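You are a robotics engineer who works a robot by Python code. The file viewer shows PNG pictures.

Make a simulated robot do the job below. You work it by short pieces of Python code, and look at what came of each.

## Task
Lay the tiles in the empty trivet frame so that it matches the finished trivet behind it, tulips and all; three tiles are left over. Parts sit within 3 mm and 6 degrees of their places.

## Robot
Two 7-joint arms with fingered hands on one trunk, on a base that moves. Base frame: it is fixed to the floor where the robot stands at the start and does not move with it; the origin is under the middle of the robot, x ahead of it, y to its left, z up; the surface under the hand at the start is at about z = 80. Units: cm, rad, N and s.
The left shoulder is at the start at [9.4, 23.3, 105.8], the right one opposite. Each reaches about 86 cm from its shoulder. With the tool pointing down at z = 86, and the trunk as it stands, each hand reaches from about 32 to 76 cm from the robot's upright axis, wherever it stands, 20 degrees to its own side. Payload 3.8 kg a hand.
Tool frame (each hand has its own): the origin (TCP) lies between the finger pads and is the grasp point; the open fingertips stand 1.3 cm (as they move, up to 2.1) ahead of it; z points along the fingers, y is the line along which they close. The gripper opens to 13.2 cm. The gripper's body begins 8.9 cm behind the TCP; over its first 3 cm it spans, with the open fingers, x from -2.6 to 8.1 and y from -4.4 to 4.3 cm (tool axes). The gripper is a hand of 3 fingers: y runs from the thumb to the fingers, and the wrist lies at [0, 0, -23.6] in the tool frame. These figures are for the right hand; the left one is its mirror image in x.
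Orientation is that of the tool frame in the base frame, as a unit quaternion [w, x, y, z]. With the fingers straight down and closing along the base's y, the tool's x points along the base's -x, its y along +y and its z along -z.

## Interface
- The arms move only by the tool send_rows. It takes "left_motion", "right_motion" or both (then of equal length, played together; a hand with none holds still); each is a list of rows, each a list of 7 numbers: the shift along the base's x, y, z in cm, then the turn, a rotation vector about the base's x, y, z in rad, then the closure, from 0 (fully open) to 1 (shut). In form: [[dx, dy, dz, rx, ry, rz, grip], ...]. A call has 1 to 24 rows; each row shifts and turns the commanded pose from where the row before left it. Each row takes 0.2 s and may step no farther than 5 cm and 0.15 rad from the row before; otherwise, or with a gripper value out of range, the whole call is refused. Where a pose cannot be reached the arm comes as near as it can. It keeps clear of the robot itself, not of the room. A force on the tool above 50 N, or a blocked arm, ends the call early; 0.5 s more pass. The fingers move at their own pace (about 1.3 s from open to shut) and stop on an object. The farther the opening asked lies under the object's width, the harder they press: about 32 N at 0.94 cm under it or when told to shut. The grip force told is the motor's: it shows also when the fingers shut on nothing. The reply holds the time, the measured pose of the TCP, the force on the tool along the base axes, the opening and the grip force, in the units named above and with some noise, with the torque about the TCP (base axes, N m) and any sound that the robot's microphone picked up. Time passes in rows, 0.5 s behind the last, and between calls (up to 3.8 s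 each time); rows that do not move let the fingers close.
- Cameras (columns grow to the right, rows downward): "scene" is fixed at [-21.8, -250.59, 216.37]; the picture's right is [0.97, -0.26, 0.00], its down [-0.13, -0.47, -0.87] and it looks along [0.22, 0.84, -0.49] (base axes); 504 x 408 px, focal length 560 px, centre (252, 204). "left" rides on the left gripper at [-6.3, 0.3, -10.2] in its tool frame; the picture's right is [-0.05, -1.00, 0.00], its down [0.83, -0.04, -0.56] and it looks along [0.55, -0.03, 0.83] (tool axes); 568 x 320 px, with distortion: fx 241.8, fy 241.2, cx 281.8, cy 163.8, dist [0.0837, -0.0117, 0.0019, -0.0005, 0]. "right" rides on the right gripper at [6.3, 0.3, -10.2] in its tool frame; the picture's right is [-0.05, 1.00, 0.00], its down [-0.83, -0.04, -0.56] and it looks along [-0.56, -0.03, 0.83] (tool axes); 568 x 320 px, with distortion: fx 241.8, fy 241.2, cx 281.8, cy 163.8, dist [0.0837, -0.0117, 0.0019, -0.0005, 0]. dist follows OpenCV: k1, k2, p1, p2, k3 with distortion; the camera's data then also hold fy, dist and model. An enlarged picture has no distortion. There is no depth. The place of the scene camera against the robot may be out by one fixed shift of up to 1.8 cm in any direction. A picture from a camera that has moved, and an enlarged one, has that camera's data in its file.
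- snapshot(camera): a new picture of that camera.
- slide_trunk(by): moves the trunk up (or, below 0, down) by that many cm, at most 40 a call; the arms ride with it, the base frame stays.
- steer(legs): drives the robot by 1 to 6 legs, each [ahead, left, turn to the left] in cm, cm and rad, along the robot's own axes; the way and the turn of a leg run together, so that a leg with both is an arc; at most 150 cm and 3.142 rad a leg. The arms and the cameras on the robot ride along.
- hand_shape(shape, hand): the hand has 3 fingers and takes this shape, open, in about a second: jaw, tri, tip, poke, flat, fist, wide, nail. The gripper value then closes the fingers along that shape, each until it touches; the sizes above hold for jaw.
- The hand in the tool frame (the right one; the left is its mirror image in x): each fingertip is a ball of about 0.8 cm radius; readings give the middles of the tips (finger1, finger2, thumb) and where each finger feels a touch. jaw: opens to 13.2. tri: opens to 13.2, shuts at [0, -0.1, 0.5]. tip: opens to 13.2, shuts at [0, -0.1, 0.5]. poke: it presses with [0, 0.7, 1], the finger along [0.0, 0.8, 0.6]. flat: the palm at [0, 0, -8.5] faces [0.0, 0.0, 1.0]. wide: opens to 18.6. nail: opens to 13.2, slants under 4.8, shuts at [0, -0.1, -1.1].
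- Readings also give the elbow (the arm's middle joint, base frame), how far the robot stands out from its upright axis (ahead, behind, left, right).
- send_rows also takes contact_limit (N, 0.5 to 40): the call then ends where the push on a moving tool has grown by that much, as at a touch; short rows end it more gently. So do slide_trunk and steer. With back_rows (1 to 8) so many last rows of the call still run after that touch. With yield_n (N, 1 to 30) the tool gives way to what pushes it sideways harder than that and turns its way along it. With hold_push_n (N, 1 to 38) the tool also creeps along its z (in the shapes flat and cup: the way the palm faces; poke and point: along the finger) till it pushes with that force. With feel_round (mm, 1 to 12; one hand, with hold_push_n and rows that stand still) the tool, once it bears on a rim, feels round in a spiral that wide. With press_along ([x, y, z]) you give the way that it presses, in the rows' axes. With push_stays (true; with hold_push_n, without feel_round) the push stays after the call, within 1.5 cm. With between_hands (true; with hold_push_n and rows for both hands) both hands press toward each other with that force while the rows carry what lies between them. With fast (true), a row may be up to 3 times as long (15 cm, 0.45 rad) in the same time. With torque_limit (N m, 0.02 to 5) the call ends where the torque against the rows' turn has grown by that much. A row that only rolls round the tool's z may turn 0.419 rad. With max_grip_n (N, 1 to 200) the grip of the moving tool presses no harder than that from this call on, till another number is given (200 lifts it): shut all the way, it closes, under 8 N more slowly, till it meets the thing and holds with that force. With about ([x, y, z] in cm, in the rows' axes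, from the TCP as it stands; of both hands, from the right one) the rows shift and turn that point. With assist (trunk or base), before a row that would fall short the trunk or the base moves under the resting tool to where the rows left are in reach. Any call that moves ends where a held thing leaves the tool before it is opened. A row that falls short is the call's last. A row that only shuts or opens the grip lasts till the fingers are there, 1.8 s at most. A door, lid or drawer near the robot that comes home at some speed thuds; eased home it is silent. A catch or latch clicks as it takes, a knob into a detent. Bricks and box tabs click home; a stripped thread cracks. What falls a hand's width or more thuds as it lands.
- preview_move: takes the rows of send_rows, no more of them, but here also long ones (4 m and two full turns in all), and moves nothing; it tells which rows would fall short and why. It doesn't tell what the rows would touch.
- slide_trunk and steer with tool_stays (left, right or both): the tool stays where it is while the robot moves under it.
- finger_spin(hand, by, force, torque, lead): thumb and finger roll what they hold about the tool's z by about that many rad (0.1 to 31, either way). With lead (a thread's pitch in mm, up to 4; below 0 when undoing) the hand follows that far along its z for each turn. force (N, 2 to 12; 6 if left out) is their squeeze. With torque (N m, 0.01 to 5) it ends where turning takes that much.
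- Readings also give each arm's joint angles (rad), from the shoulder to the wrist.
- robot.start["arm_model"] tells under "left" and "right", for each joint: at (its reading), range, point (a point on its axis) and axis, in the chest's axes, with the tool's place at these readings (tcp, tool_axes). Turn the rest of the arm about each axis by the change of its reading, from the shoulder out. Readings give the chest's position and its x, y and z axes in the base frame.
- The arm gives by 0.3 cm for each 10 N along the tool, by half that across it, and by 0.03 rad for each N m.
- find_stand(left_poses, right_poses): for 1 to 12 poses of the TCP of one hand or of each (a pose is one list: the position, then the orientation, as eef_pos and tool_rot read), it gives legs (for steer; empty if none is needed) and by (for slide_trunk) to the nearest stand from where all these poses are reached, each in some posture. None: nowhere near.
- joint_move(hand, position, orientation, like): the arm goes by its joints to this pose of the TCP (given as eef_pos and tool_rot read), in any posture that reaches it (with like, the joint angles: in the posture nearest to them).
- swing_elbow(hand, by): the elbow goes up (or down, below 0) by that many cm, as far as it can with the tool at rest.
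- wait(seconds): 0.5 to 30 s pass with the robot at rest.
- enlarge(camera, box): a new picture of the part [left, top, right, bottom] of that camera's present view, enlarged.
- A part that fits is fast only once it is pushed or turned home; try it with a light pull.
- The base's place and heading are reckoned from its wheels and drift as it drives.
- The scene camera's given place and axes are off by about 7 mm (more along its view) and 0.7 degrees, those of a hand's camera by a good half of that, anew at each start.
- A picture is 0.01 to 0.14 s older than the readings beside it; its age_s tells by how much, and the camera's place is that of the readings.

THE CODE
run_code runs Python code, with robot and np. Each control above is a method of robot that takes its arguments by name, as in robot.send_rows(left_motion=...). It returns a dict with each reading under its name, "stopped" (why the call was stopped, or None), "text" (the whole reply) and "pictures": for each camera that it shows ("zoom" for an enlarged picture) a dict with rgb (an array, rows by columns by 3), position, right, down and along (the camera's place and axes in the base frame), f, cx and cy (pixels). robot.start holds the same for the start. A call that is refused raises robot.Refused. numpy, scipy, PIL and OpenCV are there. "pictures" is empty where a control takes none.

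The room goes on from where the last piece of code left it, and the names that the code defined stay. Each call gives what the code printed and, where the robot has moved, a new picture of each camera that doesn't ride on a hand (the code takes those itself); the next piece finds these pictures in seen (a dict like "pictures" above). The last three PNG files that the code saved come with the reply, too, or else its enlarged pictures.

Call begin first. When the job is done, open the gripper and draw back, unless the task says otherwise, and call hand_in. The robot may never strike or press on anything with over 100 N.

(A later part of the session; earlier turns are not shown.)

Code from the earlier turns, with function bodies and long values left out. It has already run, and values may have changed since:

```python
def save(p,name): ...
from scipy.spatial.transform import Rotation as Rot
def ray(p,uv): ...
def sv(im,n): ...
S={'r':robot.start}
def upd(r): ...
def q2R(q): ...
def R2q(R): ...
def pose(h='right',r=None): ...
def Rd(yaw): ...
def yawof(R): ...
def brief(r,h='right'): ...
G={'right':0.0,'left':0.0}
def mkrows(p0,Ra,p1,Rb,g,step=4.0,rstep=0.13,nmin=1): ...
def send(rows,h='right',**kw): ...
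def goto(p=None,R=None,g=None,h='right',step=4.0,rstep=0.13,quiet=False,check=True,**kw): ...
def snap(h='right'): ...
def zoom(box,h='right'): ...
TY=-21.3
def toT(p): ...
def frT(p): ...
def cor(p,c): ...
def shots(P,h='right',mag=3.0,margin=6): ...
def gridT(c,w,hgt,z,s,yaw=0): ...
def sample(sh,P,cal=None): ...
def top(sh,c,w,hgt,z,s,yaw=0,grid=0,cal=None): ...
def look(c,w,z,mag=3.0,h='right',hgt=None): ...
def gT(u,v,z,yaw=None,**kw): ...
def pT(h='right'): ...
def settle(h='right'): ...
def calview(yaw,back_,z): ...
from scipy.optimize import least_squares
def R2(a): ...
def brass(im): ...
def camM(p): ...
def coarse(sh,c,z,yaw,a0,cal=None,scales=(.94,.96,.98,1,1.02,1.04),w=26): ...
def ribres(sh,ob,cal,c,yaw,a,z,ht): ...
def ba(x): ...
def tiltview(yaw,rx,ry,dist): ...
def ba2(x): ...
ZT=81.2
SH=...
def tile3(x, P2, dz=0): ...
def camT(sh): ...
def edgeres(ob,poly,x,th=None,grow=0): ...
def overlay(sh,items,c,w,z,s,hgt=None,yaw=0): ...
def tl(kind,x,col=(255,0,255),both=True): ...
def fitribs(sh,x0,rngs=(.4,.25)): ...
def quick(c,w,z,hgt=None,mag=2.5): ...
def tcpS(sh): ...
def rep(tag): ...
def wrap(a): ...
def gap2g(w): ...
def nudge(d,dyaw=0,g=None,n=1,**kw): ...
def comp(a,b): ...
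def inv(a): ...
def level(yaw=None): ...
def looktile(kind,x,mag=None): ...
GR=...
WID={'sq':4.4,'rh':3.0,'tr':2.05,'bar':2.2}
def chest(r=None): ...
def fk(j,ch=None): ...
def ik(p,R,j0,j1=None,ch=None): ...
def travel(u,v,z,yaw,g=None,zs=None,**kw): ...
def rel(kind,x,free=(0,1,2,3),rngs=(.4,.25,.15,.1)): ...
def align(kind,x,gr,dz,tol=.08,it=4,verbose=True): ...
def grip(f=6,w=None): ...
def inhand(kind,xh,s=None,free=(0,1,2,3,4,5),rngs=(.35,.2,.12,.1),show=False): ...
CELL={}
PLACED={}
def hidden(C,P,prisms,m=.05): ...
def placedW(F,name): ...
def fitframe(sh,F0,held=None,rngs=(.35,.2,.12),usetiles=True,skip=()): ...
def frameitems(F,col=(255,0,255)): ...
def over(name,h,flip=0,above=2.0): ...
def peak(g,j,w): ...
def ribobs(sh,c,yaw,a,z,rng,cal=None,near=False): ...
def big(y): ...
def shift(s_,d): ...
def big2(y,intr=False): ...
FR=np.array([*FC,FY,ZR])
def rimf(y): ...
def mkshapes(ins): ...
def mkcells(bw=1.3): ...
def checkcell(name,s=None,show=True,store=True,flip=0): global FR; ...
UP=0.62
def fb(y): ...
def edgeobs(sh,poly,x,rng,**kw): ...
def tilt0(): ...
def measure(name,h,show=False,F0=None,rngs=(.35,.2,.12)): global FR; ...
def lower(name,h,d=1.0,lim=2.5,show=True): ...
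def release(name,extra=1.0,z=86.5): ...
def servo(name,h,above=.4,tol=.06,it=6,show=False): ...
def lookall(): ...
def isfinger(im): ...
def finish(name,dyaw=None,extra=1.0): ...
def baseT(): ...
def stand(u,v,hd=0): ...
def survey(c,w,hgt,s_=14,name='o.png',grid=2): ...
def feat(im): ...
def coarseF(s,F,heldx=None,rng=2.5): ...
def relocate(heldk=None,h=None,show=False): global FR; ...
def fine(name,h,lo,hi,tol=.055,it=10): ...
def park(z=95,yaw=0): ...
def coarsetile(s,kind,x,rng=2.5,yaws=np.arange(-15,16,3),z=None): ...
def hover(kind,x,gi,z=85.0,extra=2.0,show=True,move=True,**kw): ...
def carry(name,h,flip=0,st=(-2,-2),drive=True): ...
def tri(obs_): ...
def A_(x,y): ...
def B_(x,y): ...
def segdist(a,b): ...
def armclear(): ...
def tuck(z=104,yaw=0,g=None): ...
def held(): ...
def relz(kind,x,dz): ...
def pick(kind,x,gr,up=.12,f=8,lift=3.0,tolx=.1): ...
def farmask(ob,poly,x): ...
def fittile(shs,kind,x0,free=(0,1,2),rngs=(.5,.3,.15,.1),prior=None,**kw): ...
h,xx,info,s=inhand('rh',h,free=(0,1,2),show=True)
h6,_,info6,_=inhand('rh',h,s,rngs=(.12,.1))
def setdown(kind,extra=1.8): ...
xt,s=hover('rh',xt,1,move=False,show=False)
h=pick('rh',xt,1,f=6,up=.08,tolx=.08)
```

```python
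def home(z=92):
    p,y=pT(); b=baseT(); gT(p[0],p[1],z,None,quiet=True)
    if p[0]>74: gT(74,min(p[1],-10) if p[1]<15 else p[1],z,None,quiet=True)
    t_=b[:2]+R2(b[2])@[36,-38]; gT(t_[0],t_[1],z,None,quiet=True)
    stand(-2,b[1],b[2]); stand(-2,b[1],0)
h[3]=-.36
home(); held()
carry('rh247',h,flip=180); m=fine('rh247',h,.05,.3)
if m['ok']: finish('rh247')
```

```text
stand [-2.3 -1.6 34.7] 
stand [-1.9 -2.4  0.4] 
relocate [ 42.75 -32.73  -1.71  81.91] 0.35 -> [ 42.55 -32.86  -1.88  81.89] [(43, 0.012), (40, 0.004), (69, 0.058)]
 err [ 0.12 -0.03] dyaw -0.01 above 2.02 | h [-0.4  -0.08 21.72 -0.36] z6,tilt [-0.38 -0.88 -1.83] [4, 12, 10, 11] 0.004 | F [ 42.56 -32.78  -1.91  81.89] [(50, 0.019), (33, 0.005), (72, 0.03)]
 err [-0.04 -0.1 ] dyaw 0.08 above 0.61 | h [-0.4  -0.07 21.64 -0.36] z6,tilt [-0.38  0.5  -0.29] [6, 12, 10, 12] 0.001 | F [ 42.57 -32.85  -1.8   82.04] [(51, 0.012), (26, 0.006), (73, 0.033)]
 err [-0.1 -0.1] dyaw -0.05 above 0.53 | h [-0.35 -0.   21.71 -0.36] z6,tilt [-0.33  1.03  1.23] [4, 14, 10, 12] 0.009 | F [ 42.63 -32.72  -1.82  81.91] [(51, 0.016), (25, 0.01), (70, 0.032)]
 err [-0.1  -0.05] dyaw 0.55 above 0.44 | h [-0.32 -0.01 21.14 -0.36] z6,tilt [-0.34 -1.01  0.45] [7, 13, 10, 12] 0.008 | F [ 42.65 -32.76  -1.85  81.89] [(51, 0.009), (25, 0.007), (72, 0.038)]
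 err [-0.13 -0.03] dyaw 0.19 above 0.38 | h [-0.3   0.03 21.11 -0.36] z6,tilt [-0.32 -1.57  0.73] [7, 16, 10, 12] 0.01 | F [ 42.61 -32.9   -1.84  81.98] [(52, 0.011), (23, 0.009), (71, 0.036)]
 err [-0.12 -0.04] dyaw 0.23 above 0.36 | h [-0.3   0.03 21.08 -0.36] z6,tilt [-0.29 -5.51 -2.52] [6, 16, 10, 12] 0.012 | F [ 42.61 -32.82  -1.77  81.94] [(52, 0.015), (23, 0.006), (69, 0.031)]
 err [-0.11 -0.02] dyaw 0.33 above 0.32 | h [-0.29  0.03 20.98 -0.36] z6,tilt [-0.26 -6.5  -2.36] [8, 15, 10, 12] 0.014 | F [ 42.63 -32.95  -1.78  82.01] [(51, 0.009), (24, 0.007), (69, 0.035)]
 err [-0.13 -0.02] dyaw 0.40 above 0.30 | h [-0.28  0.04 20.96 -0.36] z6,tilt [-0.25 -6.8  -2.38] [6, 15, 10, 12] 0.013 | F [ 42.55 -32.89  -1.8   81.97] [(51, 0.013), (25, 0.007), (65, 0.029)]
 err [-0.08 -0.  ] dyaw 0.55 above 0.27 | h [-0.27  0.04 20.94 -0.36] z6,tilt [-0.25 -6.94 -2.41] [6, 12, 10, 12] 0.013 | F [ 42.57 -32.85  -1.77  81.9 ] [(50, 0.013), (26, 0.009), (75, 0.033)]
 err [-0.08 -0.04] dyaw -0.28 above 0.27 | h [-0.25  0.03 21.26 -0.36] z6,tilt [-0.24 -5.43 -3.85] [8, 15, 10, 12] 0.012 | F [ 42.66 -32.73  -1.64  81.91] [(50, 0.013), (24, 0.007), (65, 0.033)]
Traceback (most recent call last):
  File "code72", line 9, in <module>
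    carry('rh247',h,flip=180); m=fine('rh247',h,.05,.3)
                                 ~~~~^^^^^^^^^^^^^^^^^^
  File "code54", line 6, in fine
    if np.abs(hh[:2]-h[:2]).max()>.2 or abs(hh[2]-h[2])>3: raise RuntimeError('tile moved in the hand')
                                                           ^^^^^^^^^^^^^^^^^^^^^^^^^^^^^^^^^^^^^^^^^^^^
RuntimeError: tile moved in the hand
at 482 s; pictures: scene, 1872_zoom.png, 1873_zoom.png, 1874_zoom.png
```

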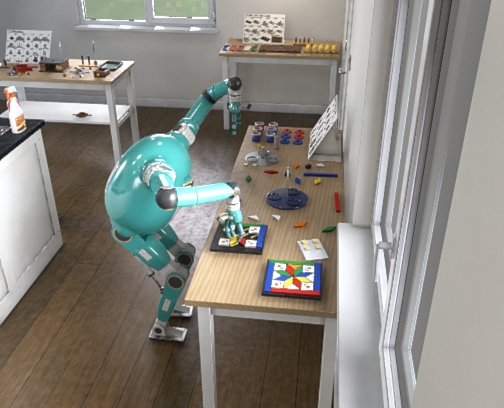

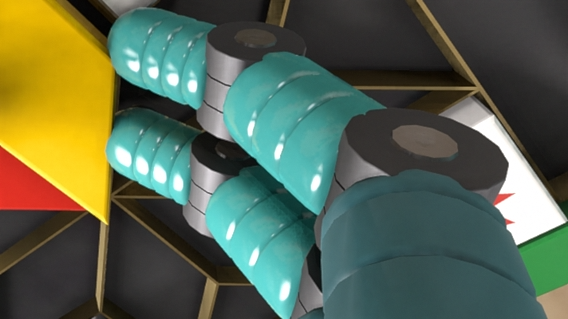

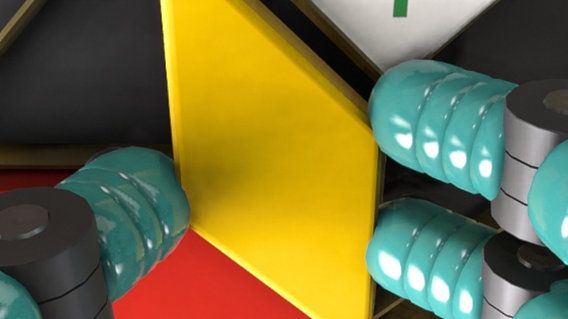

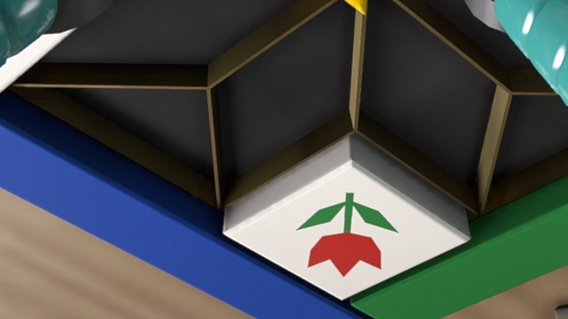

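```python
r=S['r']; print(r['right_ft_force'],r.get('right_touch'),r['right_finger_gap'],r['right_fingertips'])
r=nudge([.3,.1,1.2],n=3); print(r['right_ft_force'],r.get('right_touch'),r['right_finger_gap'])
held(); h,xx,info,s=inhand('rh',h,free=(0,1,2)); h6,_,info6,_=inhand('rh',h,s,rngs=(.2,.12,.1),show=True); print('h',h.round(2),info,'h6',h6.round(2),info6)
m=measure('rh247',h)
```

```text
[3.3, -1.7, 31.8] [[1.36, 1.96, 1.07], [-1.11, 1.48, 0.49], [-0.53, -2.18, 1.05]] 3.06 [[1.15, 2.17, 0.61], [-1.17, 2.15, 0.44], [0.07, -2.22, 0.17]]
[2.2, 0.6, 10.4] [[1.38, 1.85, 1.07], [-1.02, 1.48, 0.42], [-0.33, -1.98, 0.93]] 2.86
h [-0.28 -0.03 20.32 -0.36  0.    0.  ] {'n': 44, 'med': 0.006, 'edges': [6, 12, 10, 12]} h6 [-0.35 -0.03 20.37 -0.34 -1.98 -1.83] {'n': 43, 'med': 0.004, 'edges': [5, 12, 10, 12]}
 err [0.02 0.02] dyaw 0.21 above 0.43 | h [-0.3  -0.03 20.52 -0.36] z6,tilt [-0.3   0.1  -0.97] [4, 15, 10, 12] 0.007 | F [ 42.63 -32.68  -1.76  81.91] [(49, 0.015), (26, 0.01), (67, 0.03)]
at 483 s; pictures: scene, o.png
```

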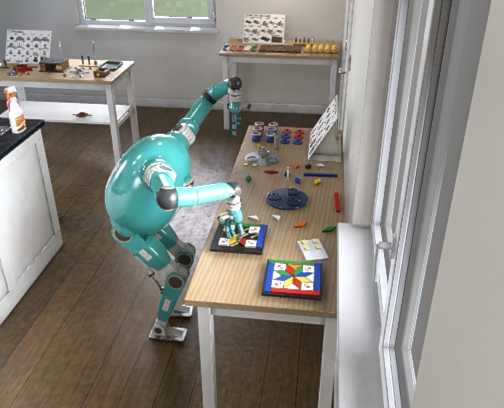

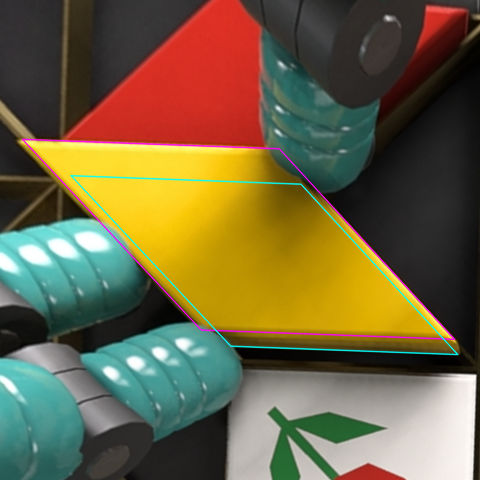

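```python
def fine(name,h,lo,hi,tol=.055,it=10):
    kind=CELL[name][0]; L={'bar':9.3,'rh':3.0,'sq':2.2,'tr':2.2}[kind]
    for k in range(it+1):
        Fv=np.array(S['r']['right_ft_force'])
        m=measure(name,h); hh=m['h']; touching=Fv[2]>2.5 or np.hypot(*Fv[:2])>3
        if np.abs(hh[:2]-h[:2]).max()>.25 or abs(hh[2]-h[2])>3: raise RuntimeError('tile moved in the hand')
        err=np.linalg.norm(m['e']); ey=abs(np.radians(m['dyaw']))*L
        if touching:
            print('  touching',Fv); lo=max(lo,m['above']+.06); hi=max(hi,lo+.2)
            if Fv[2]>5 or err>tol:
                m['ok']=False
                if k<it: nudge([0,0,.1+.035*max(Fv[2],0)])
                continue
        m['ok']=err<tol+.003*k and ey<tol and lo-.12<=m['above']<=hi
        if m['ok'] or k==it: break
        dy=m['dyaw'] if ey>.02 else 0; piv=m['P'][:2]-m['xb'][:2]; d=m['e']+R2(dy)@piv-piv
        if err<.2: d=d*.8
        dz=0 if lo<=m['above']<=hi else (lo+hi)/2-m['above']
        if dz<-.5: dz+=.25
        if err>.6: dz=max(dz,0)
        nudge([*d,dz],dy,n=max(1,int(np.ceil(max(abs(dz),err)/.7))))
    return m
r=nudge([0,0,.8],n=2); print(r['right_ft_force'],r['right_finger_gap'],r.get('right_touch'))
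h,xx,info,s=inhand('rh',h,free=(0,1,2)); h6,_,info6,_=inhand('rh',h,s,rngs=(.2,.12,.1)); print('h',h.round(2),info,'h6',h6.round(2),info6)
m=fine('rh247',h,.55,.75)
```

```text
[1.0, 0.6, -0.3] 2.74 [[1.19, 1.72, 0.93], [-1.16, 1.37, 0.5], [0.02, -1.57, 0.4]]
h [-0.34 -0.04 20.08 -0.36  0.    0.  ] {'n': 44, 'med': 0.004, 'edges': [6, 11, 10, 12]} h6 [-0.43 -0.02 20.87 -0.33 -1.05 -3.82] {'n': 43, 'med': 0.005, 'edges': [7, 9, 10, 12]}
 err [0.37 0.09] dyaw 0.27 above 0.74 | h [-0.33 -0.04 20.29 -0.36] z6,tilt [-0.33 -1.22 -3.63] [4, 11, 10, 12] 0.002 | F [ 42.68 -32.81  -1.77  81.95] [(51, 0.014), (33, 0.006), (63, 0.024)]
 err [-0.09  0.01] dyaw -0.34 above 0.67 | h [-0.34 -0.03 20.85 -0.36] z6,tilt [-0.35 -2.27 -3.02] [8, 12, 10, 12] 0.008 | F [ 42.56 -32.87  -1.76  82.  ] [(51, 0.015), (27, 0.005), (72, 0.03)]
 err [0.03 0.03] dyaw -0.18 above 0.67 | h [-0.35 -0.04 20.66 -0.36] z6,tilt [-0.35 -2.22 -2.92] [8, 12, 10, 12] 0.004 | F [ 42.6  -32.81  -1.81  81.94] [(50, 0.013), (28, 0.004), (75, 0.033)]
at 485 s; pictures: scene, 1914_zoom.png, 1915_zoom.png, 1916_zoom.png
```

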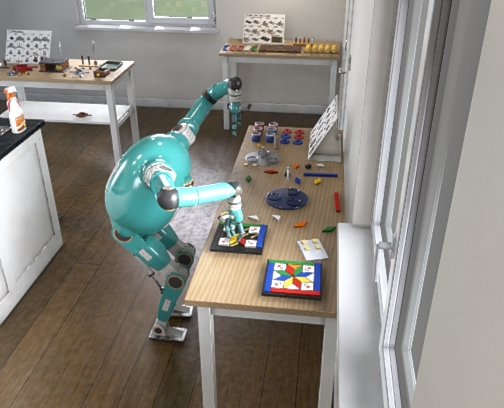

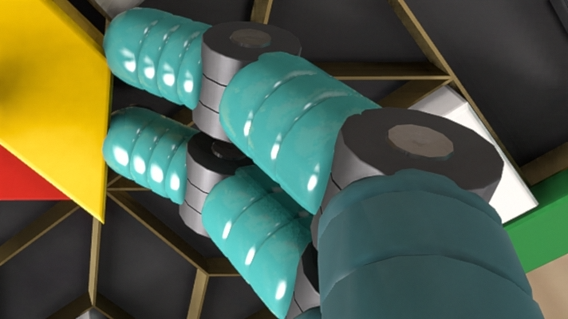

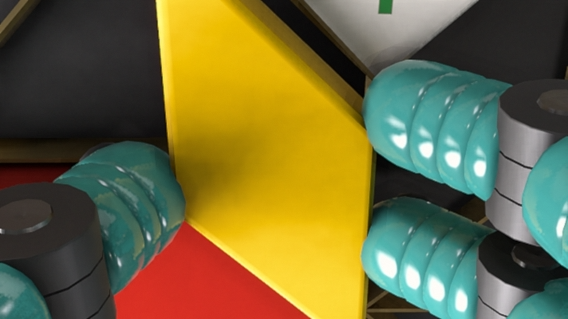

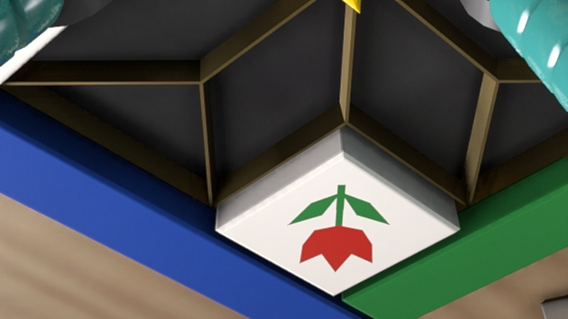

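```python
print(m['ok'],S['r']['right_ft_force']); finish('rh247')
```

```text
True [-0.4, 0.4, -1.7]
released gap 4.03 [0.4, 0.5, -0.2] []
rh247 offset [-0.33  0.06 -0.83] {'n': 30, 'med': 0.007, 'edges': [12, 6, 12, 0]} | free: up 0.60 tilt [ 1.4 -7.2] | F [ 42.56 -32.74  -1.9   81.81] [(67, 0.007), (35, 0.005), (78, 0.044)]
rh247 offset [ 0.09  0.24 -4.44] {'n': 46, 'med': 0.027, 'edges': [12, 9, 12, 4]} | free: up 1.27 tilt [ 6.3 -5.1] | F [ 42.51 -32.72  -1.76  81.93] [(64, 0.012), (40, 0.003), (62, 0.041)]
at 494 s; pictures: scene, o.png
```

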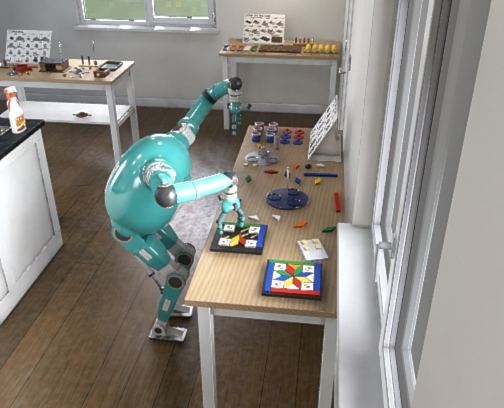

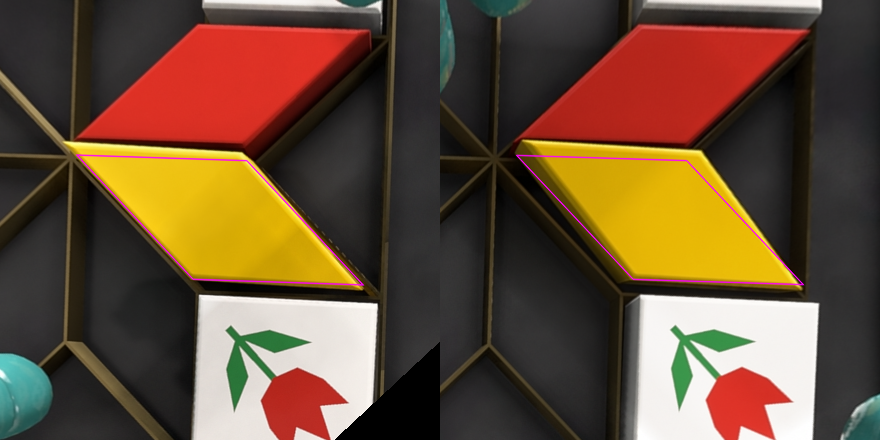

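```python
travel(41,-36,88,0)
r=upd(robot.hand_shape(shape='poke',hand='right')); print(r['right_fingertips'],r['right_finger_gap'],r['stopped']); G['right']=0
r=send([[0,0,0,0,0,0,0]]*3); print(r['right_fingertips'])
save(snap(),'o.png')
```

```text
[[1.25, 1.46, -1.94], [-1.19, 1.59, -1.81], [-0.04, 2.68, -1.34]] 0.0 None
[[1.23, 1.53, -1.99], [-1.15, 1.56, -1.98], [-0.02, 2.62, -1.65]]
at 499 s; pictures: scene, o.png
```

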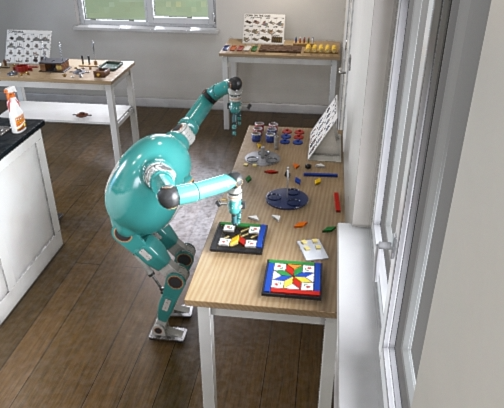

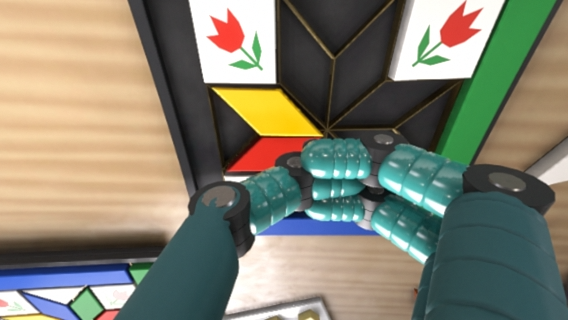

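```python
r=upd(robot.hand_shape(shape='jaw',hand='right')); print(r['right_fingertips'],r['right_finger_gap'])
r=send([[0,0,0,0,0,0,gap2g(5)]]*3); print(r['right_fingertips'],r['right_finger_gap'])
def ballT(k=2,s=None):
    if s is None: p,R=pose(); P=toT(p)
    else: P,_,R=tcpS(s)
    return P+toT(R.apply(TIP[k]))
TIP=np.array(r['right_fingertips'])
def thumbR(diryaw,tilt=7):
    # thumb pushes along diryaw (toward the fingers); fingers are raised by the tilt
    return Rd(TY+diryaw-90)*Rot.from_rotvec(np.radians([-tilt,0,0]))
def thumbto(P,R,**kw):
    return goto(frT(np.array(P,float))-R.apply(TIP[2]),R,quiet=True,**kw)
Rp=thumbR(180); print([toT(Rp.apply(t)).round(2) for t in TIP])
```

```text
[[1.21, 7.0, 0.61], [-1.25, 7.2, 0.59], [0.01, -7.11, 0.56]] 13.04
[[1.18, 3.18, 0.53], [-1.18, 3.34, 0.47], [0.0, -3.5, 0.39]] 5.02
[array([-3.22, -1.18, -0.14]), array([-3.37,  1.18, -0.06]), array([ 3.43, -0.  , -0.81])]
at 503 s; pictures: scene
```

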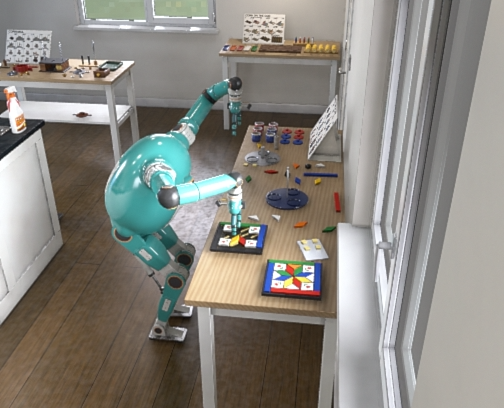

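```python
def sweep(p0,diry,L,clear=.15,lim=4.0,skip=()):
    """p0: start of the thumb in frame coordinates; diry: push direction in the frame"""
    global FR
    R=thumbR(diry+FR[2]); w=comp(FR,[*p0,0])[:2]; zt=FR[3]+UP+.83+clear
    p,y=pT(); tgt=toT(frT([*w,87])-R.apply(TIP[2])); travel(tgt[0],tgt[1],87,diry+FR[2]-90,g=gap2g(5)); thumbto([*w,zt+1.5],R); settle()
    for k in range(4):
        s=lookall(); F,fi=fitframe(s,FR,skip=skip); B=ballT(2,s); d=np.array([*(comp(F,[*p0,0])[:2]-B[:2]),F[3]+UP+.83+clear-B[2]]); print('  thumb off',d.round(2),S['r']['right_ft_force'])
        if np.abs(d[:2]).max()<.15 and abs(d[2])<.08: break
        if k==0: d[2]+=.3
        r=nudge(d,n=max(1,int(abs(d[2])/.3)),contact_limit=3)
    d=R2(diry+FR[2])@[L,0]; r=nudge([*d,0],n=int(L/.1),contact_limit=lim); print('push stopped',bool(r['stopped']),r['right_ft_force'],r.get('right_touch'))
    s=lookall(); F,fi=fitframe(s,FR,skip=skip); B=ballT(2,s); print('thumb at',comp(inv(F),[*B[:2],0])[:2].round(2),round(B[2]-F[3]-UP-.83,2))
    nudge([*(-d/L*.2),1.5],n=3); nudge([0,0,2.5]); level(); settle()
def check2(name):
    kind,cp=CELL[name]; tg=comp(FR,cp); y=pT()[1]; j7=S['r']['right_joint angles'][6]; ims=[]
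    for yy in (y,y+(-90 if j7<0 else 90)):
        d=R2(yy)@[-2.5,0]; travel(tg[0]+d[0],tg[1]+d[1],88,yy,g=gap2g(9)); settle(); ims.append(checkcell(name,show=False,store=False))
    sv(np.hstack(ims),'o.png'); PLACED[name]=(kind,np.array(cp))
sweep((1.3,-3.6),180,1.4,skip=('rh247',)); check2('rh247')
```

```text
thumb off [ 0.13 -0.02 -1.48] [0.6, 0.3, 0.5]
  thumb off [-0.01  0.07 -0.26] [0.2, 0.6, 0.4]
  thumb off [ 0.05 -0.03 -0.18] [0.8, 0.7, -0.9]
  thumb off [-0.04 -0.03 -0.16] [0.6, -0.1, 0.3]
push stopped False [0.2, -0.4, -1.0] None
thumb at [-0.09 -3.62] 0.25
rh247 offset [-0.09 -0.01  0.78] {'n': 48, 'med': 0.015, 'edges': [3, 12, 12, 12]} | free: up 0.87 tilt [-0.2 -0.3] | F [ 42.56 -32.95  -1.82  81.91] [(66, 0.008), (28, 0.017), (85, 0.043)]
rh247 offset [-0.01  0.05  0.82] {'n': 48, 'med': 0.015, 'edges': [12, 12, 12, 8]} | free: up 0.30 tilt [ 2.5 -3.5] | F [ 42.59 -32.8   -1.71  81.78] [(62, 0.014), (34, 0.008), (74, 0.034)]
at 523 s; pictures: scene, o.png
```

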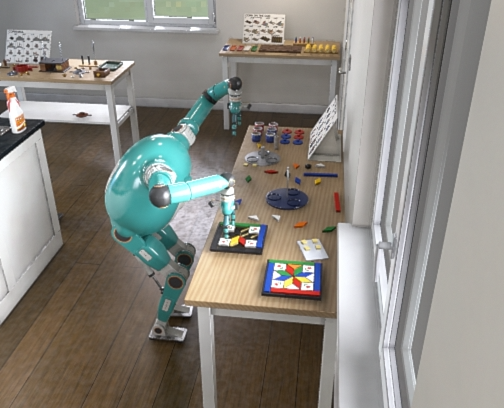

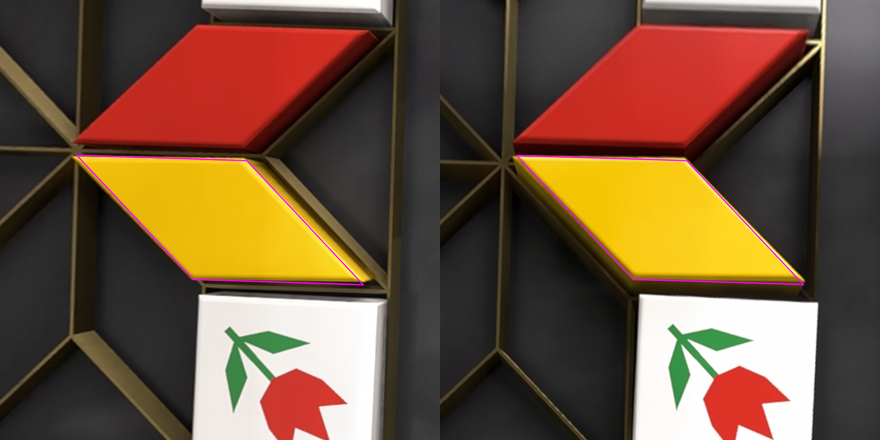

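```python
tuck(z=104,g=gap2g(7)); stand(-2,2,35); stand(10,2,35); print(pT())
gT(74,-6,102,0); gT(78,5,94,0,g=gap2g(11)); settle(); armclear()
s=survey([84,5],26,16,36,grid=1)
```

```text
stand [-2.2  2.2 35.3] 
stand [10.2  2.2 35. ] 
(array([ 61.65563297,  -8.84790498, 103.96      ]), np.float64(34.51195666694639))
t=532 right pos [ 66.74 -32.47 101.99] yaw -21.3 z [-0.002  0.002 -1.   ] F [0.5, -0.2, 0.6] gap 6.9 gf 0.0  
t=533 right pos [ 74.47 -23.5   93.85] yaw -21.2 z [ 0.004 -0.001 -1.   ] F [0.7, 0.0, -0.3] gap 10.91 gf 0.1  
elbow [ 62. -19. 110.] wrist [ 78.   5. 117.] post dist: forearm 21.8 hand 16.4 J [ 1.897  1.379 -1.063  1.405  1.672 -1.796 -0.469]
at 534 s; pictures: scene, o.png
```

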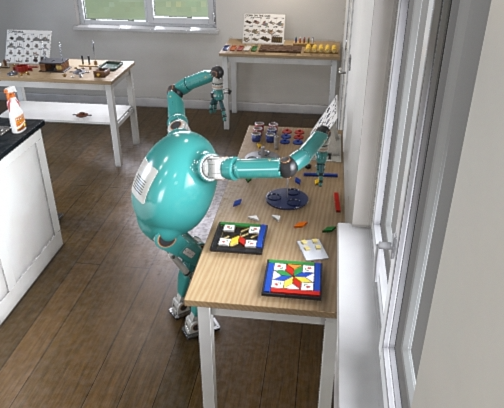

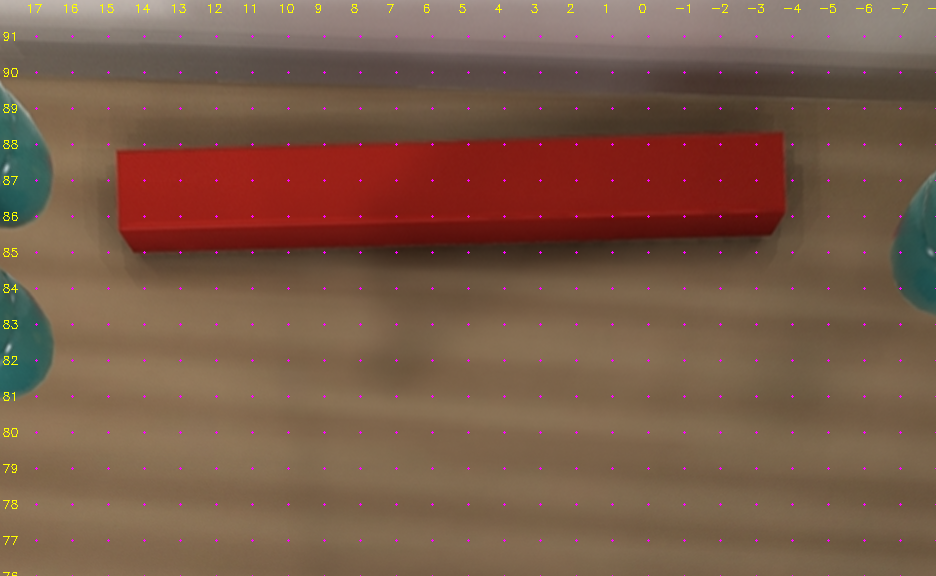

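```python
xr,info,_=fittile(s,'bar',[86.95,5.45,-88.3,ZT],rngs=(.3,.15,.1)); print(xr,info)
r=send([[0,0,0,0,0,0,gap2g(7)]]*4); TIP=np.array(r['right_fingertips'])
Rk=Rd(TY)*Rot.from_rotvec(np.radians([0,-15,0]))*Rot.from_rotvec(np.radians([-12,0,0]))
B=np.array([xr[0]+1.1+.83+.25,xr[1],81.05]); print([(B+toT(Rk.apply(t-TIP[2]))).round(1) for t in TIP],'wrist',(B+toT(Rk.apply(np.array([0,0,-23.6])-TIP[2]))).round(1))
thumbto(B+[-4,0,7],Rk); armclear()
thumbto(B+[0,0,2.5],Rk,contact_limit=4); settle(); armclear()
s=lookall(); x_,info,_=fittile(s,'bar',xr,rngs=(.3,.15,.1)); print(x_,info,ballT(2,s),S['r']['right_ft_force']); save(s['raw'],'o.png')
```

```text
[ 86.98815788   5.44505015 -88.37817524  81.2       ] {'n': 122, 'med': 0.025, 'edges': [55, 6, 33, 1]}
[array([87.6, 14. , 82.3]), array([89.9, 13.8, 82.9]), array([89.2,  5.4, 81. ])] wrist [ 82.9   4.7 104.6]
elbow [ 62. -20. 108.] wrist [ 79.   5. 112.] post dist: forearm 19.5 hand 20.2 J [ 1.782  1.375 -1.07   1.41   1.513 -1.379 -0.518]
elbow [ 63. -18. 106.] wrist [ 83.   4. 107.] post dist: forearm 19.0 hand 23.0 J [ 1.723  1.279 -1.079  1.199  1.491 -1.293 -0.658]
[ 87.01220718   5.58659023 -88.47291409  81.2       ] {'n': 108, 'med': 0.008, 'edges': [53, 6, 49, 0]} [89.38710354  5.21705589 83.40921306] [0.4, 1.2, -0.1]
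at 540 s; pictures: scene, o.png
```

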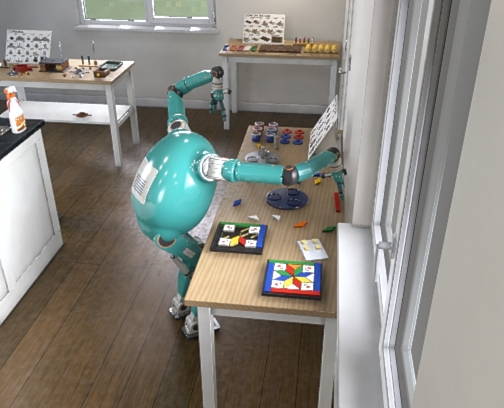

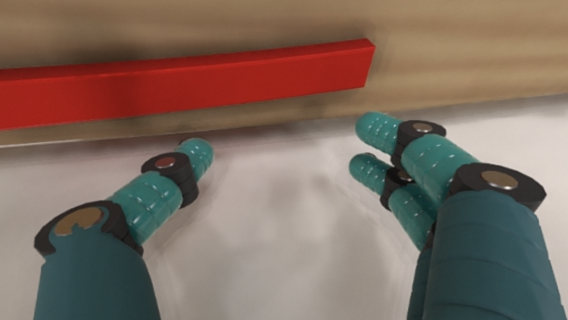

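```python
r=nudge([-.15,.3,-2.35],n=10,contact_limit=3); brief(r); print(r.get('right_touch'),ballT(2))
r=nudge([-5.2,0,0],n=20,contact_limit=6); brief(r); print(r.get('right_touch'),ballT(2))
nudge([.2,0,3],n=3); gT(80,5,90,0,g=gap2g(11)); settle()
s=survey([83,5],26,14,25,grid=1)
```

```text
t=543 right pos [ 86.32 -23.04  82.46] yaw -18.2 z [ 0.309  0.098 -0.946] F [0.3, 0.2, 0.7] gap 6.99 gf 0.1  
[None, None, [0.65, -4.64, 0.81]] [89.11036982  5.69890439 81.23905493]
t=547 right pos [ 81.58 -21.29  82.54] yaw -18.1 z [ 0.31   0.103 -0.945] F [0.6, 0.0, 0.3] gap 6.89 gf 0.1  
[None, None, [0.89, -4.43, 0.13]] [84.06839005  5.61285216 81.30359757]
t=549 right pos [ 76.23 -24.08  90.18] yaw -21.3 z [ 0.002  0.002 -1.   ] F [-0.5, -0.5, -0.4] gap 10.83 gf 0.1
at 550 s; pictures: scene, o.png
```

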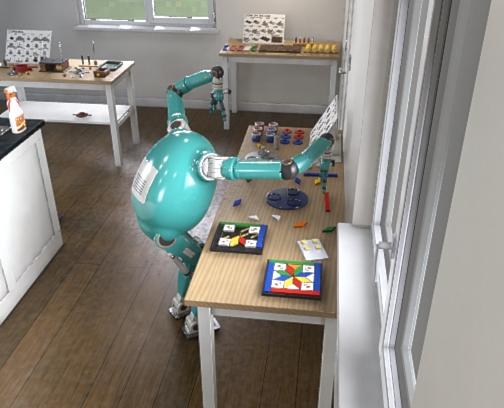

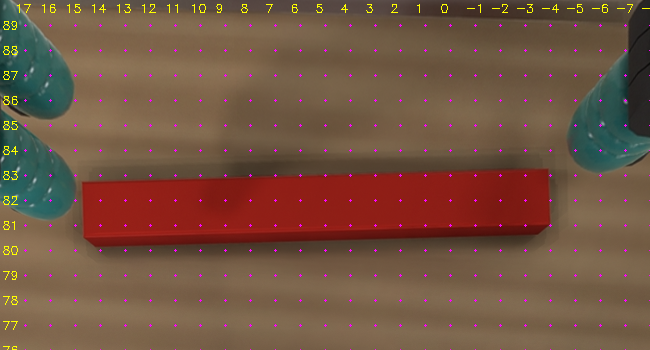

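```python
xr,info,_=fittile(s,'bar',[81.9,5.35,-88.3,ZT],rngs=(.3,.15,.1)); print(xr,info)
nudge([0,0,0],g=gap2g(4.2),n=4)
xt,s=hover('bar',xr,0,show=False); tilt0(); armclear()
h=pick('bar',xt,0,up=.08)
```

```text
[ 81.89222456   5.38180002 -88.32910431  81.2       ] {'n': 122, 'med': 0.006, 'edges': [55, 6, 55, 1]}
coarse [ 82.     5.29 -88.33  81.2 ] 0.79 tile [ 81.96   5.28 -88.34  81.2 ] {'n': 99, 'med': 0.022, 'edges': [37, 0, 47, 6]} tcp [81.63  5.23 85.02] -88.2 tilt [ 0.001  0.002 -1.   ] J [1.782, 1.307, -1.134, 1.269, 1.62, -1.616, 0.96]
elbow [ 63. -18. 107.] wrist [ 82.   5. 109.] post dist: forearm 18.9 hand 20.0 J [ 1.782  1.307 -1.134  1.269  1.62  -1.616  0.96 ]
touch True [81.95  5.32 81.44] [0.7, -1.2, 0.5] [None, [-1.36, 2.81, 1.4], None]
za 0.00 zb 0.09 wanted [0. 0. 0.] h0 [ 0.05  0.19 -0.21 -0.28  0.    0.  ] {'n': 100, 'med': 0.017, 'edges': [47, 0, 47, 6]}
grip 2.03 8.2 [[1.16, 1.73, 0.54], [-1.17, 1.69, 0.54], [0.02, -1.86, 0.37]] [[1.21, 1.05, 0.52], [-1.08, 0.98, 0.49], [-0.09, -1.25, 0.38]] [1.0, -0.1, 0.1]
lifted gap 2.04 [[1.26, 1.08, 0.46], [-1.15, 0.95, 0.39], [0.03, -1.15, 0.37]]
h [-0.09 -0.08 -0.61 -0.28  0.    0.  ] {'n': 91, 'med': 0.013, 'edges': [40, 0, 44, 6]} h6 [-0.19 -0.07 -0.68 -0.09 -0.4   0.73] 0.001
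at 564 s; pictures: scene, o.png
```

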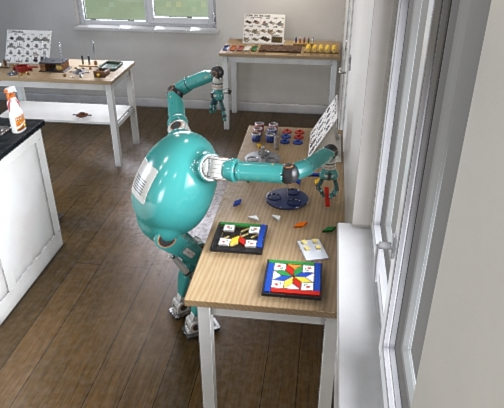

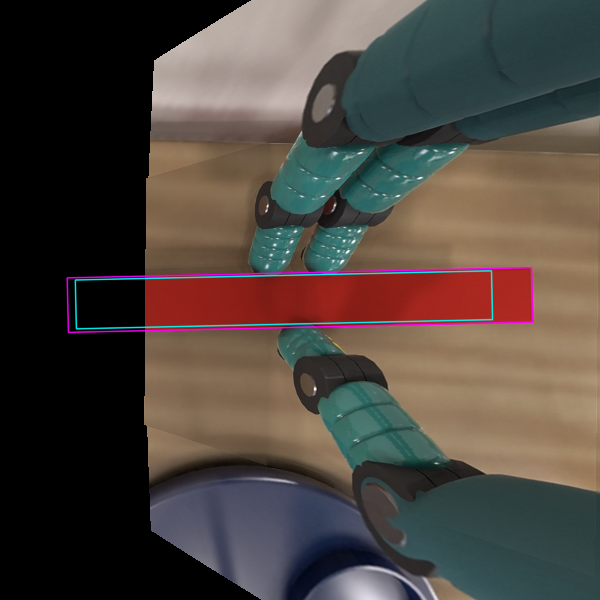

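```python
def home(z=92):
    p,y=pT(); b=baseT(); gT(p[0],p[1],z,None,quiet=True)
    if p[0]>76: gT(76,min(p[1],-14) if p[1]<15 else p[1],z,None,quiet=True)
    t_=b[:2]+R2(b[2])@[34,-43]; gT(t_[0],t_[1],z,None,quiet=True)
    stand(-2,b[1],b[2]); stand(-2,b[1],0)
home(); held()
carry('bar270',h,flip=180); m=fine('bar270',h,.12,.35)
m=measure('bar270',h,show=True)
```

```text
stand [-2.3  1.8 35.1] 
stand [-2.2  1.7  0.6] 
stand [-1.9 -1.8  0.8] 
relocate [ 42.8  -32.75  -1.88  81.87] 0.35 -> [ 42.77 -32.54  -1.56  81.92] [(50, 0.005), (9, 0.006), (48, 0.066)]
 err [ 0.16 -0.08] dyaw -0.09 above 1.89 | h [-0.02 -0.05 -0.59 -0.28] z6,tilt [-0.06 -1.08  0.39] [39, 0, 43, 6] 0.021 | F [ 42.61 -32.56  -1.66  81.95] [(48, 0.008), (24, 0.004), (45, 0.066)]
 err [ 0.02 -0.02] dyaw 0.18 above 0.47 | h [ 0.06 -0.03 -0.79 -0.28] z6,tilt [-0.08 -0.31  0.21] [39, 0, 33, 6] 0.014 | F [ 42.7  -32.62  -1.54  82.06] [(42, 0.006), (29, 0.002), (38, 0.068)]
 err [-0.02 -0.02] dyaw -0.40 above 0.29 | h [-0.01 -0.02 -0.78 -0.28] z6,tilt [-0.07 -1.28  0.16] [38, 0, 27, 6] 0.014 | F [ 42.76 -32.6   -1.6   81.99] [(40, 0.008), (28, 0.005), (37, 0.059)]
 err [-0.01 -0.01] dyaw 0.14 above 0.32 | h [-0.01 -0.03 -0.79 -0.28] z6,tilt [-0.07 -1.21  0.16] [38, 0, 32, 6] 0.019 | F [ 42.73 -32.53  -1.54  81.77] [(42, 0.006), (28, 0.001), (39, 0.07)]
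 err [-0.01 -0.01] dyaw 0.14 above 0.31 | h [-0.01 -0.03 -0.79 -0.28] z6,tilt [-0.08 -1.25  0.15] [38, 0, 32, 6] 0.019 | F [ 42.73 -32.53  -1.54  81.77] [(42, 0.009), (28, 0.002), (39, 0.069)]
at 580 s; pictures: scene, o.png
```

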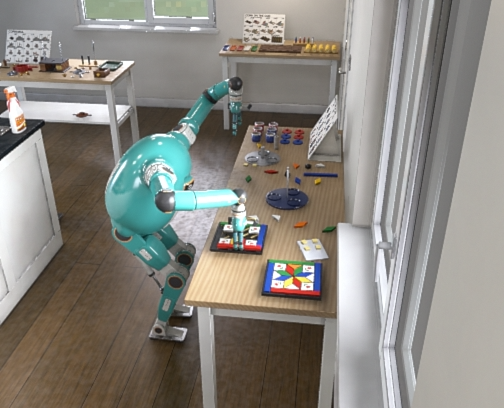

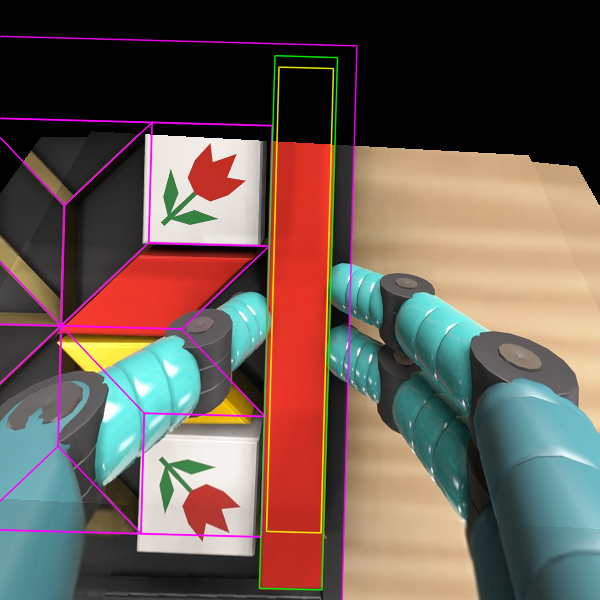

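```python
nudge([.06,0,-.1]); m=measure('bar270',h); print(S['r']['right_ft_force'])
if abs(m['e'][1])<.08 and -.13<m['e'][0]<.04 and abs(m['dyaw'])<.4: finish('bar270',extra=.9)
```

```text
err [-0.1  -0.06] dyaw 0.02 above 0.19 | h [-0.06 -0.09 -0.68 -0.28] z6,tilt [-0.12 -0.23  0.33] [36, 0, 31, 6] 0.013 | F [ 42.69 -32.63  -1.65  81.8 ] [(41, 0.009), (28, 0.004), (37, 0.063)]
[-0.4, -0.2, -1.6]
released gap 2.99 [-0.2, -0.2, -0.5] []
bar270 offset [-0.13  0.03  0.01] {'n': 99, 'med': 0.022, 'edges': [18, 6, 47, 0]} | free: up 1.03 tilt [-0.2 -0.3] | F [ 42.72 -32.66  -1.61  81.84] [(55, 0.006), (34, 0.001), (41, 0.04)]
bar270 offset [-0.13  0.01 -0.1 ] {'n': 93, 'med': 0.012, 'edges': [25, 3, 43, 0]} | free: up 0.76 tilt [-2.1  0.6] | F [ 42.56 -32.6   -1.51  81.94] [(15, 0.015), (41, 0.007), (54, 0.053)]
at 589 s; pictures: scene, o.png
```

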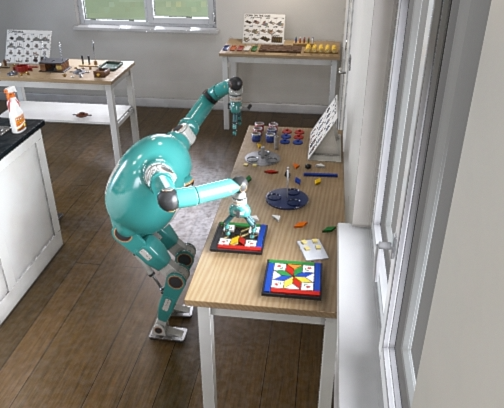

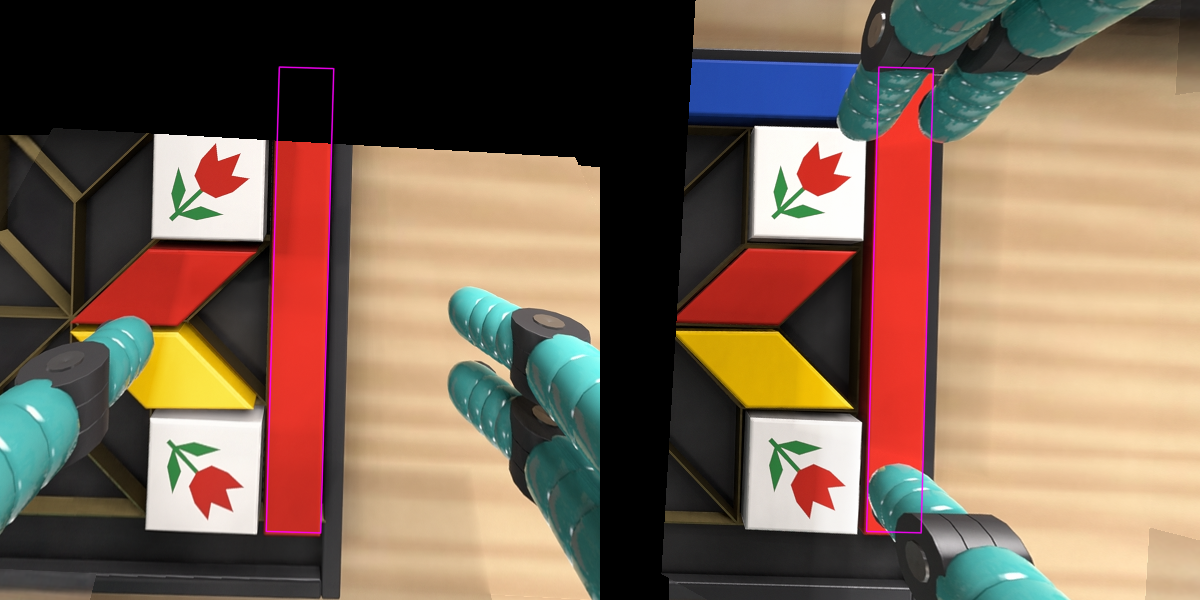

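```python
PLACED['bar270']=('bar',comp(CELL['bar270'][1],[-.1,0,0]))
GR['tr']=[(0,-.15,0)]; WID['tr']=2.05
xt,s=hover('tr',[47.4,-13.5,-23.8],0,extra=2.0); tilt0()
h=pick('tr',xt,0,f=6,up=.1)
```

```text
coarse [ 47.52 -13.58 -23.8   81.2 ] 0.96 tile [ 47.55 -13.63 -24.04  81.2 ] {'n': 41, 'med': 0.004, 'edges': [12, 17, 12]} tcp [ 47.29 -13.62  85.08] -24.1 tilt [-0.001  0.007 -1.   ] J [1.848, 1.031, -1.082, 1.881, 1.604, -1.688, 0.131]
touch True [ 47.4  -13.56  81.38] [0.0, -0.1, 0.4] [[1.2, 2.78, 1.47], None, None]
za 0.22 zb 0.30 wanted [0.   0.15 0.  ] h0 [ 0.06  0.05  0.1  -0.28  0.    0.  ] {'n': 41, 'med': 0.003, 'edges': [12, 17, 12]}
grip 1.74 4.5 [[1.22, 1.73, 0.54], [-1.19, 1.9, 0.57], [-0.03, -1.54, 0.37]] [[0.7, 1.31, 0.53], [-0.7, 1.48, 0.53], [-0.05, -0.86, 0.4]] [-0.4, 0.1, 0.0]
lifted gap 1.77 [[0.66, 1.31, 0.52], [-0.66, 1.5, 0.43], [0.01, -0.91, 0.39]]
h [ 0.04  0.33  0.61 -0.28  0.    0.  ] {'n': 34, 'med': 0.003, 'edges': [10, 13, 9]} h6 [ 0.05  0.34  0.5  -0.3  -2.18  0.42] 0.002
at 600 s; pictures: scene, o2.png, o.png
```

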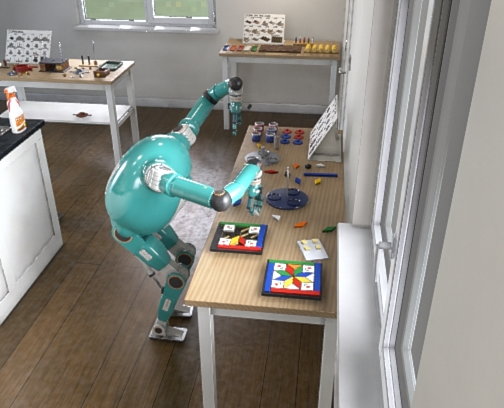

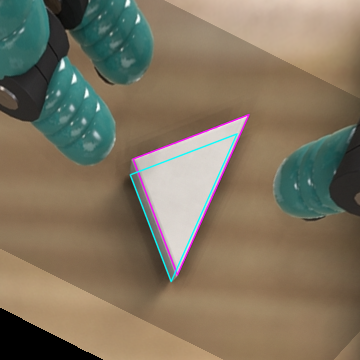

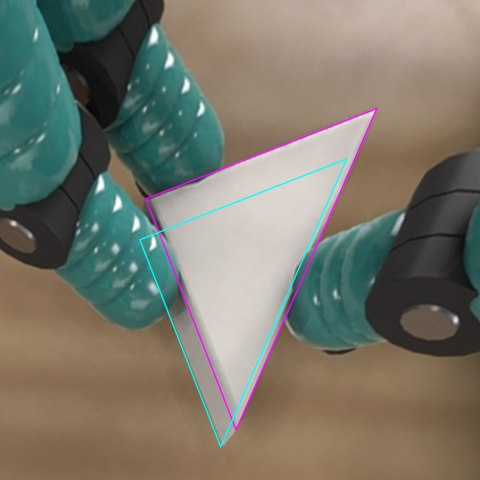

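```python
def soften(kind,h,f=3):
    r=send([[0,0,0,0,0,0,1.0]]*4,max_grip_n=f); held()
    h2,xx,info,s=inhand(kind,h,free=(0,1,2)); h6,_,info6,_=inhand(kind,h2,s,rngs=(.12,.1)); print('soft',r['right_grasp_force'],r['right_finger_gap'],'h',h2.round(2),info,'h6',h6.round(2)); return h2
h[3]=-.3
carry('tr270',h,drive=False); h=soften('tr',h); m=fine('tr270',h,.58,.76); print(m['ok'],S['r']['right_ft_force'],S['r'].get('right_touch'))
m=measure('tr270',h,show=True)
```

```text
relocate [ 42.89 -32.67  -1.56  81.88] 0.42 -> [ 42.71 -32.68  -1.52  81.8 ] [(38, 0.006), (17, 0.005), (81, 0.042)]
soft 3.1 1.68 h [ 0.1   0.31  0.18 -0.3   0.    0.  ] {'n': 35, 'med': 0.012, 'edges': [13, 13, 7]} h6 [ 0.12  0.31  0.16 -0.31  2.2   0.48]
 err [0.11 0.43] dyaw 0.32 above 1.95 | h [ 0.09  0.31  0.21 -0.3 ] z6,tilt [-0.32  2.33  0.54] [13, 14, 7] 0.006 | F [ 42.79 -32.68  -1.51  81.95] [(35, 0.014), (17, 0.008), (84, 0.034)]
 err [-0.09 -0.06] dyaw 0.48 above 0.95 | h [ 0.09  0.31  0.2  -0.3 ] z6,tilt [-0.31  2.22  0.49] [13, 14, 7] 0.007 | F [ 42.78 -32.6   -1.46  82.02] [(30, 0.017), (16, 0.029), (85, 0.035)]
 err [-0.12 -0.  ] dyaw 0.34 above 0.76 | h [ 0.1   0.33  0.18 -0.3 ] z6,tilt [-0.29  1.78  0.45] [12, 14, 8] 0.009 | F [ 42.74 -32.6   -1.61  81.98] [(31, 0.012), (16, 0.004), (81, 0.039)]
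  touching [0.4 0.6 2.6]
 err [-0.01  0.03] dyaw 0.26 above 0.85 | h [ 0.1   0.32  0.28 -0.3 ] z6,tilt [-0.3   2.14  0.37] [13, 14, 8] 0.007 | F [ 42.69 -32.7   -1.52  81.86] [(31, 0.008), (16, 0.006), (81, 0.042)]
True [0.0, 0.1, 0.1] [[0.76, 1.29, 0.54], [-0.72, 1.47, 0.43], [0.01, -0.92, 0.43]]
 err [-0.01  0.03] dyaw 0.27 above 0.85 | h [ 0.1   0.32  0.28 -0.3 ] z6,tilt [-0.3   2.15  0.35] [13, 14, 8] 0.008 | F [ 42.69 -32.7   -1.52  81.86] [(32, 0.007), (16, 0.006), (82, 0.044)]
at 608 s; pictures: scene, o.png
```

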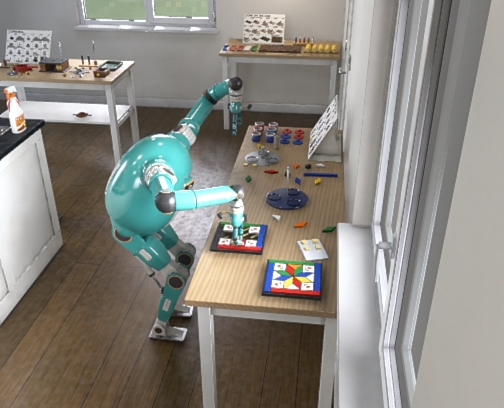

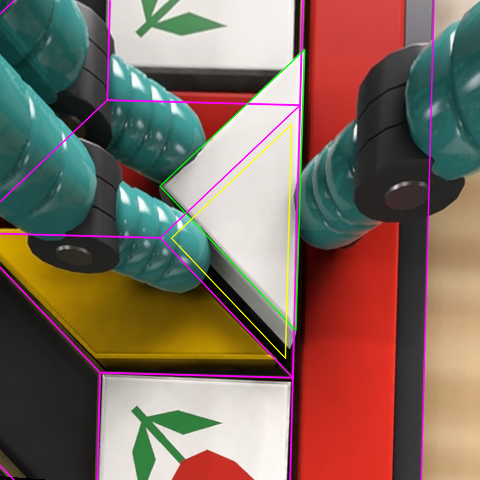

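```python
UP=.68
nudge([0,0,-.08]); m=fine('tr270',h,.72,.86); print(m['ok'],S['r']['right_ft_force'])
if m['ok']: finish('tr270',extra=.9)
```

```text
err [-0.02  0.01] dyaw 0.18 above 0.88 | h [ 0.1   0.32  0.3  -0.3 ] z6,tilt [-0.3   2.21  0.31] [13, 14, 8] 0.006 | F [ 42.69 -32.71  -1.57  81.83] [(33, 0.008), (16, 0.006), (81, 0.03)]
 err [-0.04  0.11] dyaw 0.13 above 0.80 | h [ 0.1   0.32  0.3  -0.3 ] z6,tilt [-0.31  2.22  0.02] [13, 14, 9] 0.007 | F [ 42.72 -32.65  -1.57  81.88] [(31, 0.006), (17, 0.009), (84, 0.025)]
 err [-0. -0.] dyaw 0.32 above 0.80 | h [ 0.1   0.32  0.19 -0.3 ] z6,tilt [-0.29  1.94  0.38] [11, 14, 8] 0.008 | F [ 42.81 -32.52  -1.61  81.83] [(33, 0.006), (17, 0.006), (82, 0.033)]
True [-1.0, -0.5, 0.7]
released gap 2.86 [0.0, -0.2, -0.9] []
tr270 offset [-0.02 -0.07  0.03] {'n': 29, 'med': 0.001, 'edges': [0, 17, 12]} | free: up 0.68 tilt [-0.1 -0.2] | F [ 42.83 -32.59  -1.57  81.89] [(35, 0.01), (22, 0.005), (86, 0.031)]
tr270 offset [-0.05 -0.04  0.11] {'n': 41, 'med': 0.024, 'edges': [12, 17, 12]} | free: up 0.97 tilt [-0.1  0.1] | F [ 42.64 -32.69  -1.46  81.81] [(44, 0.013), (40, 0.01), (67, 0.042)]
at 618 s; pictures: scene, o.png
```

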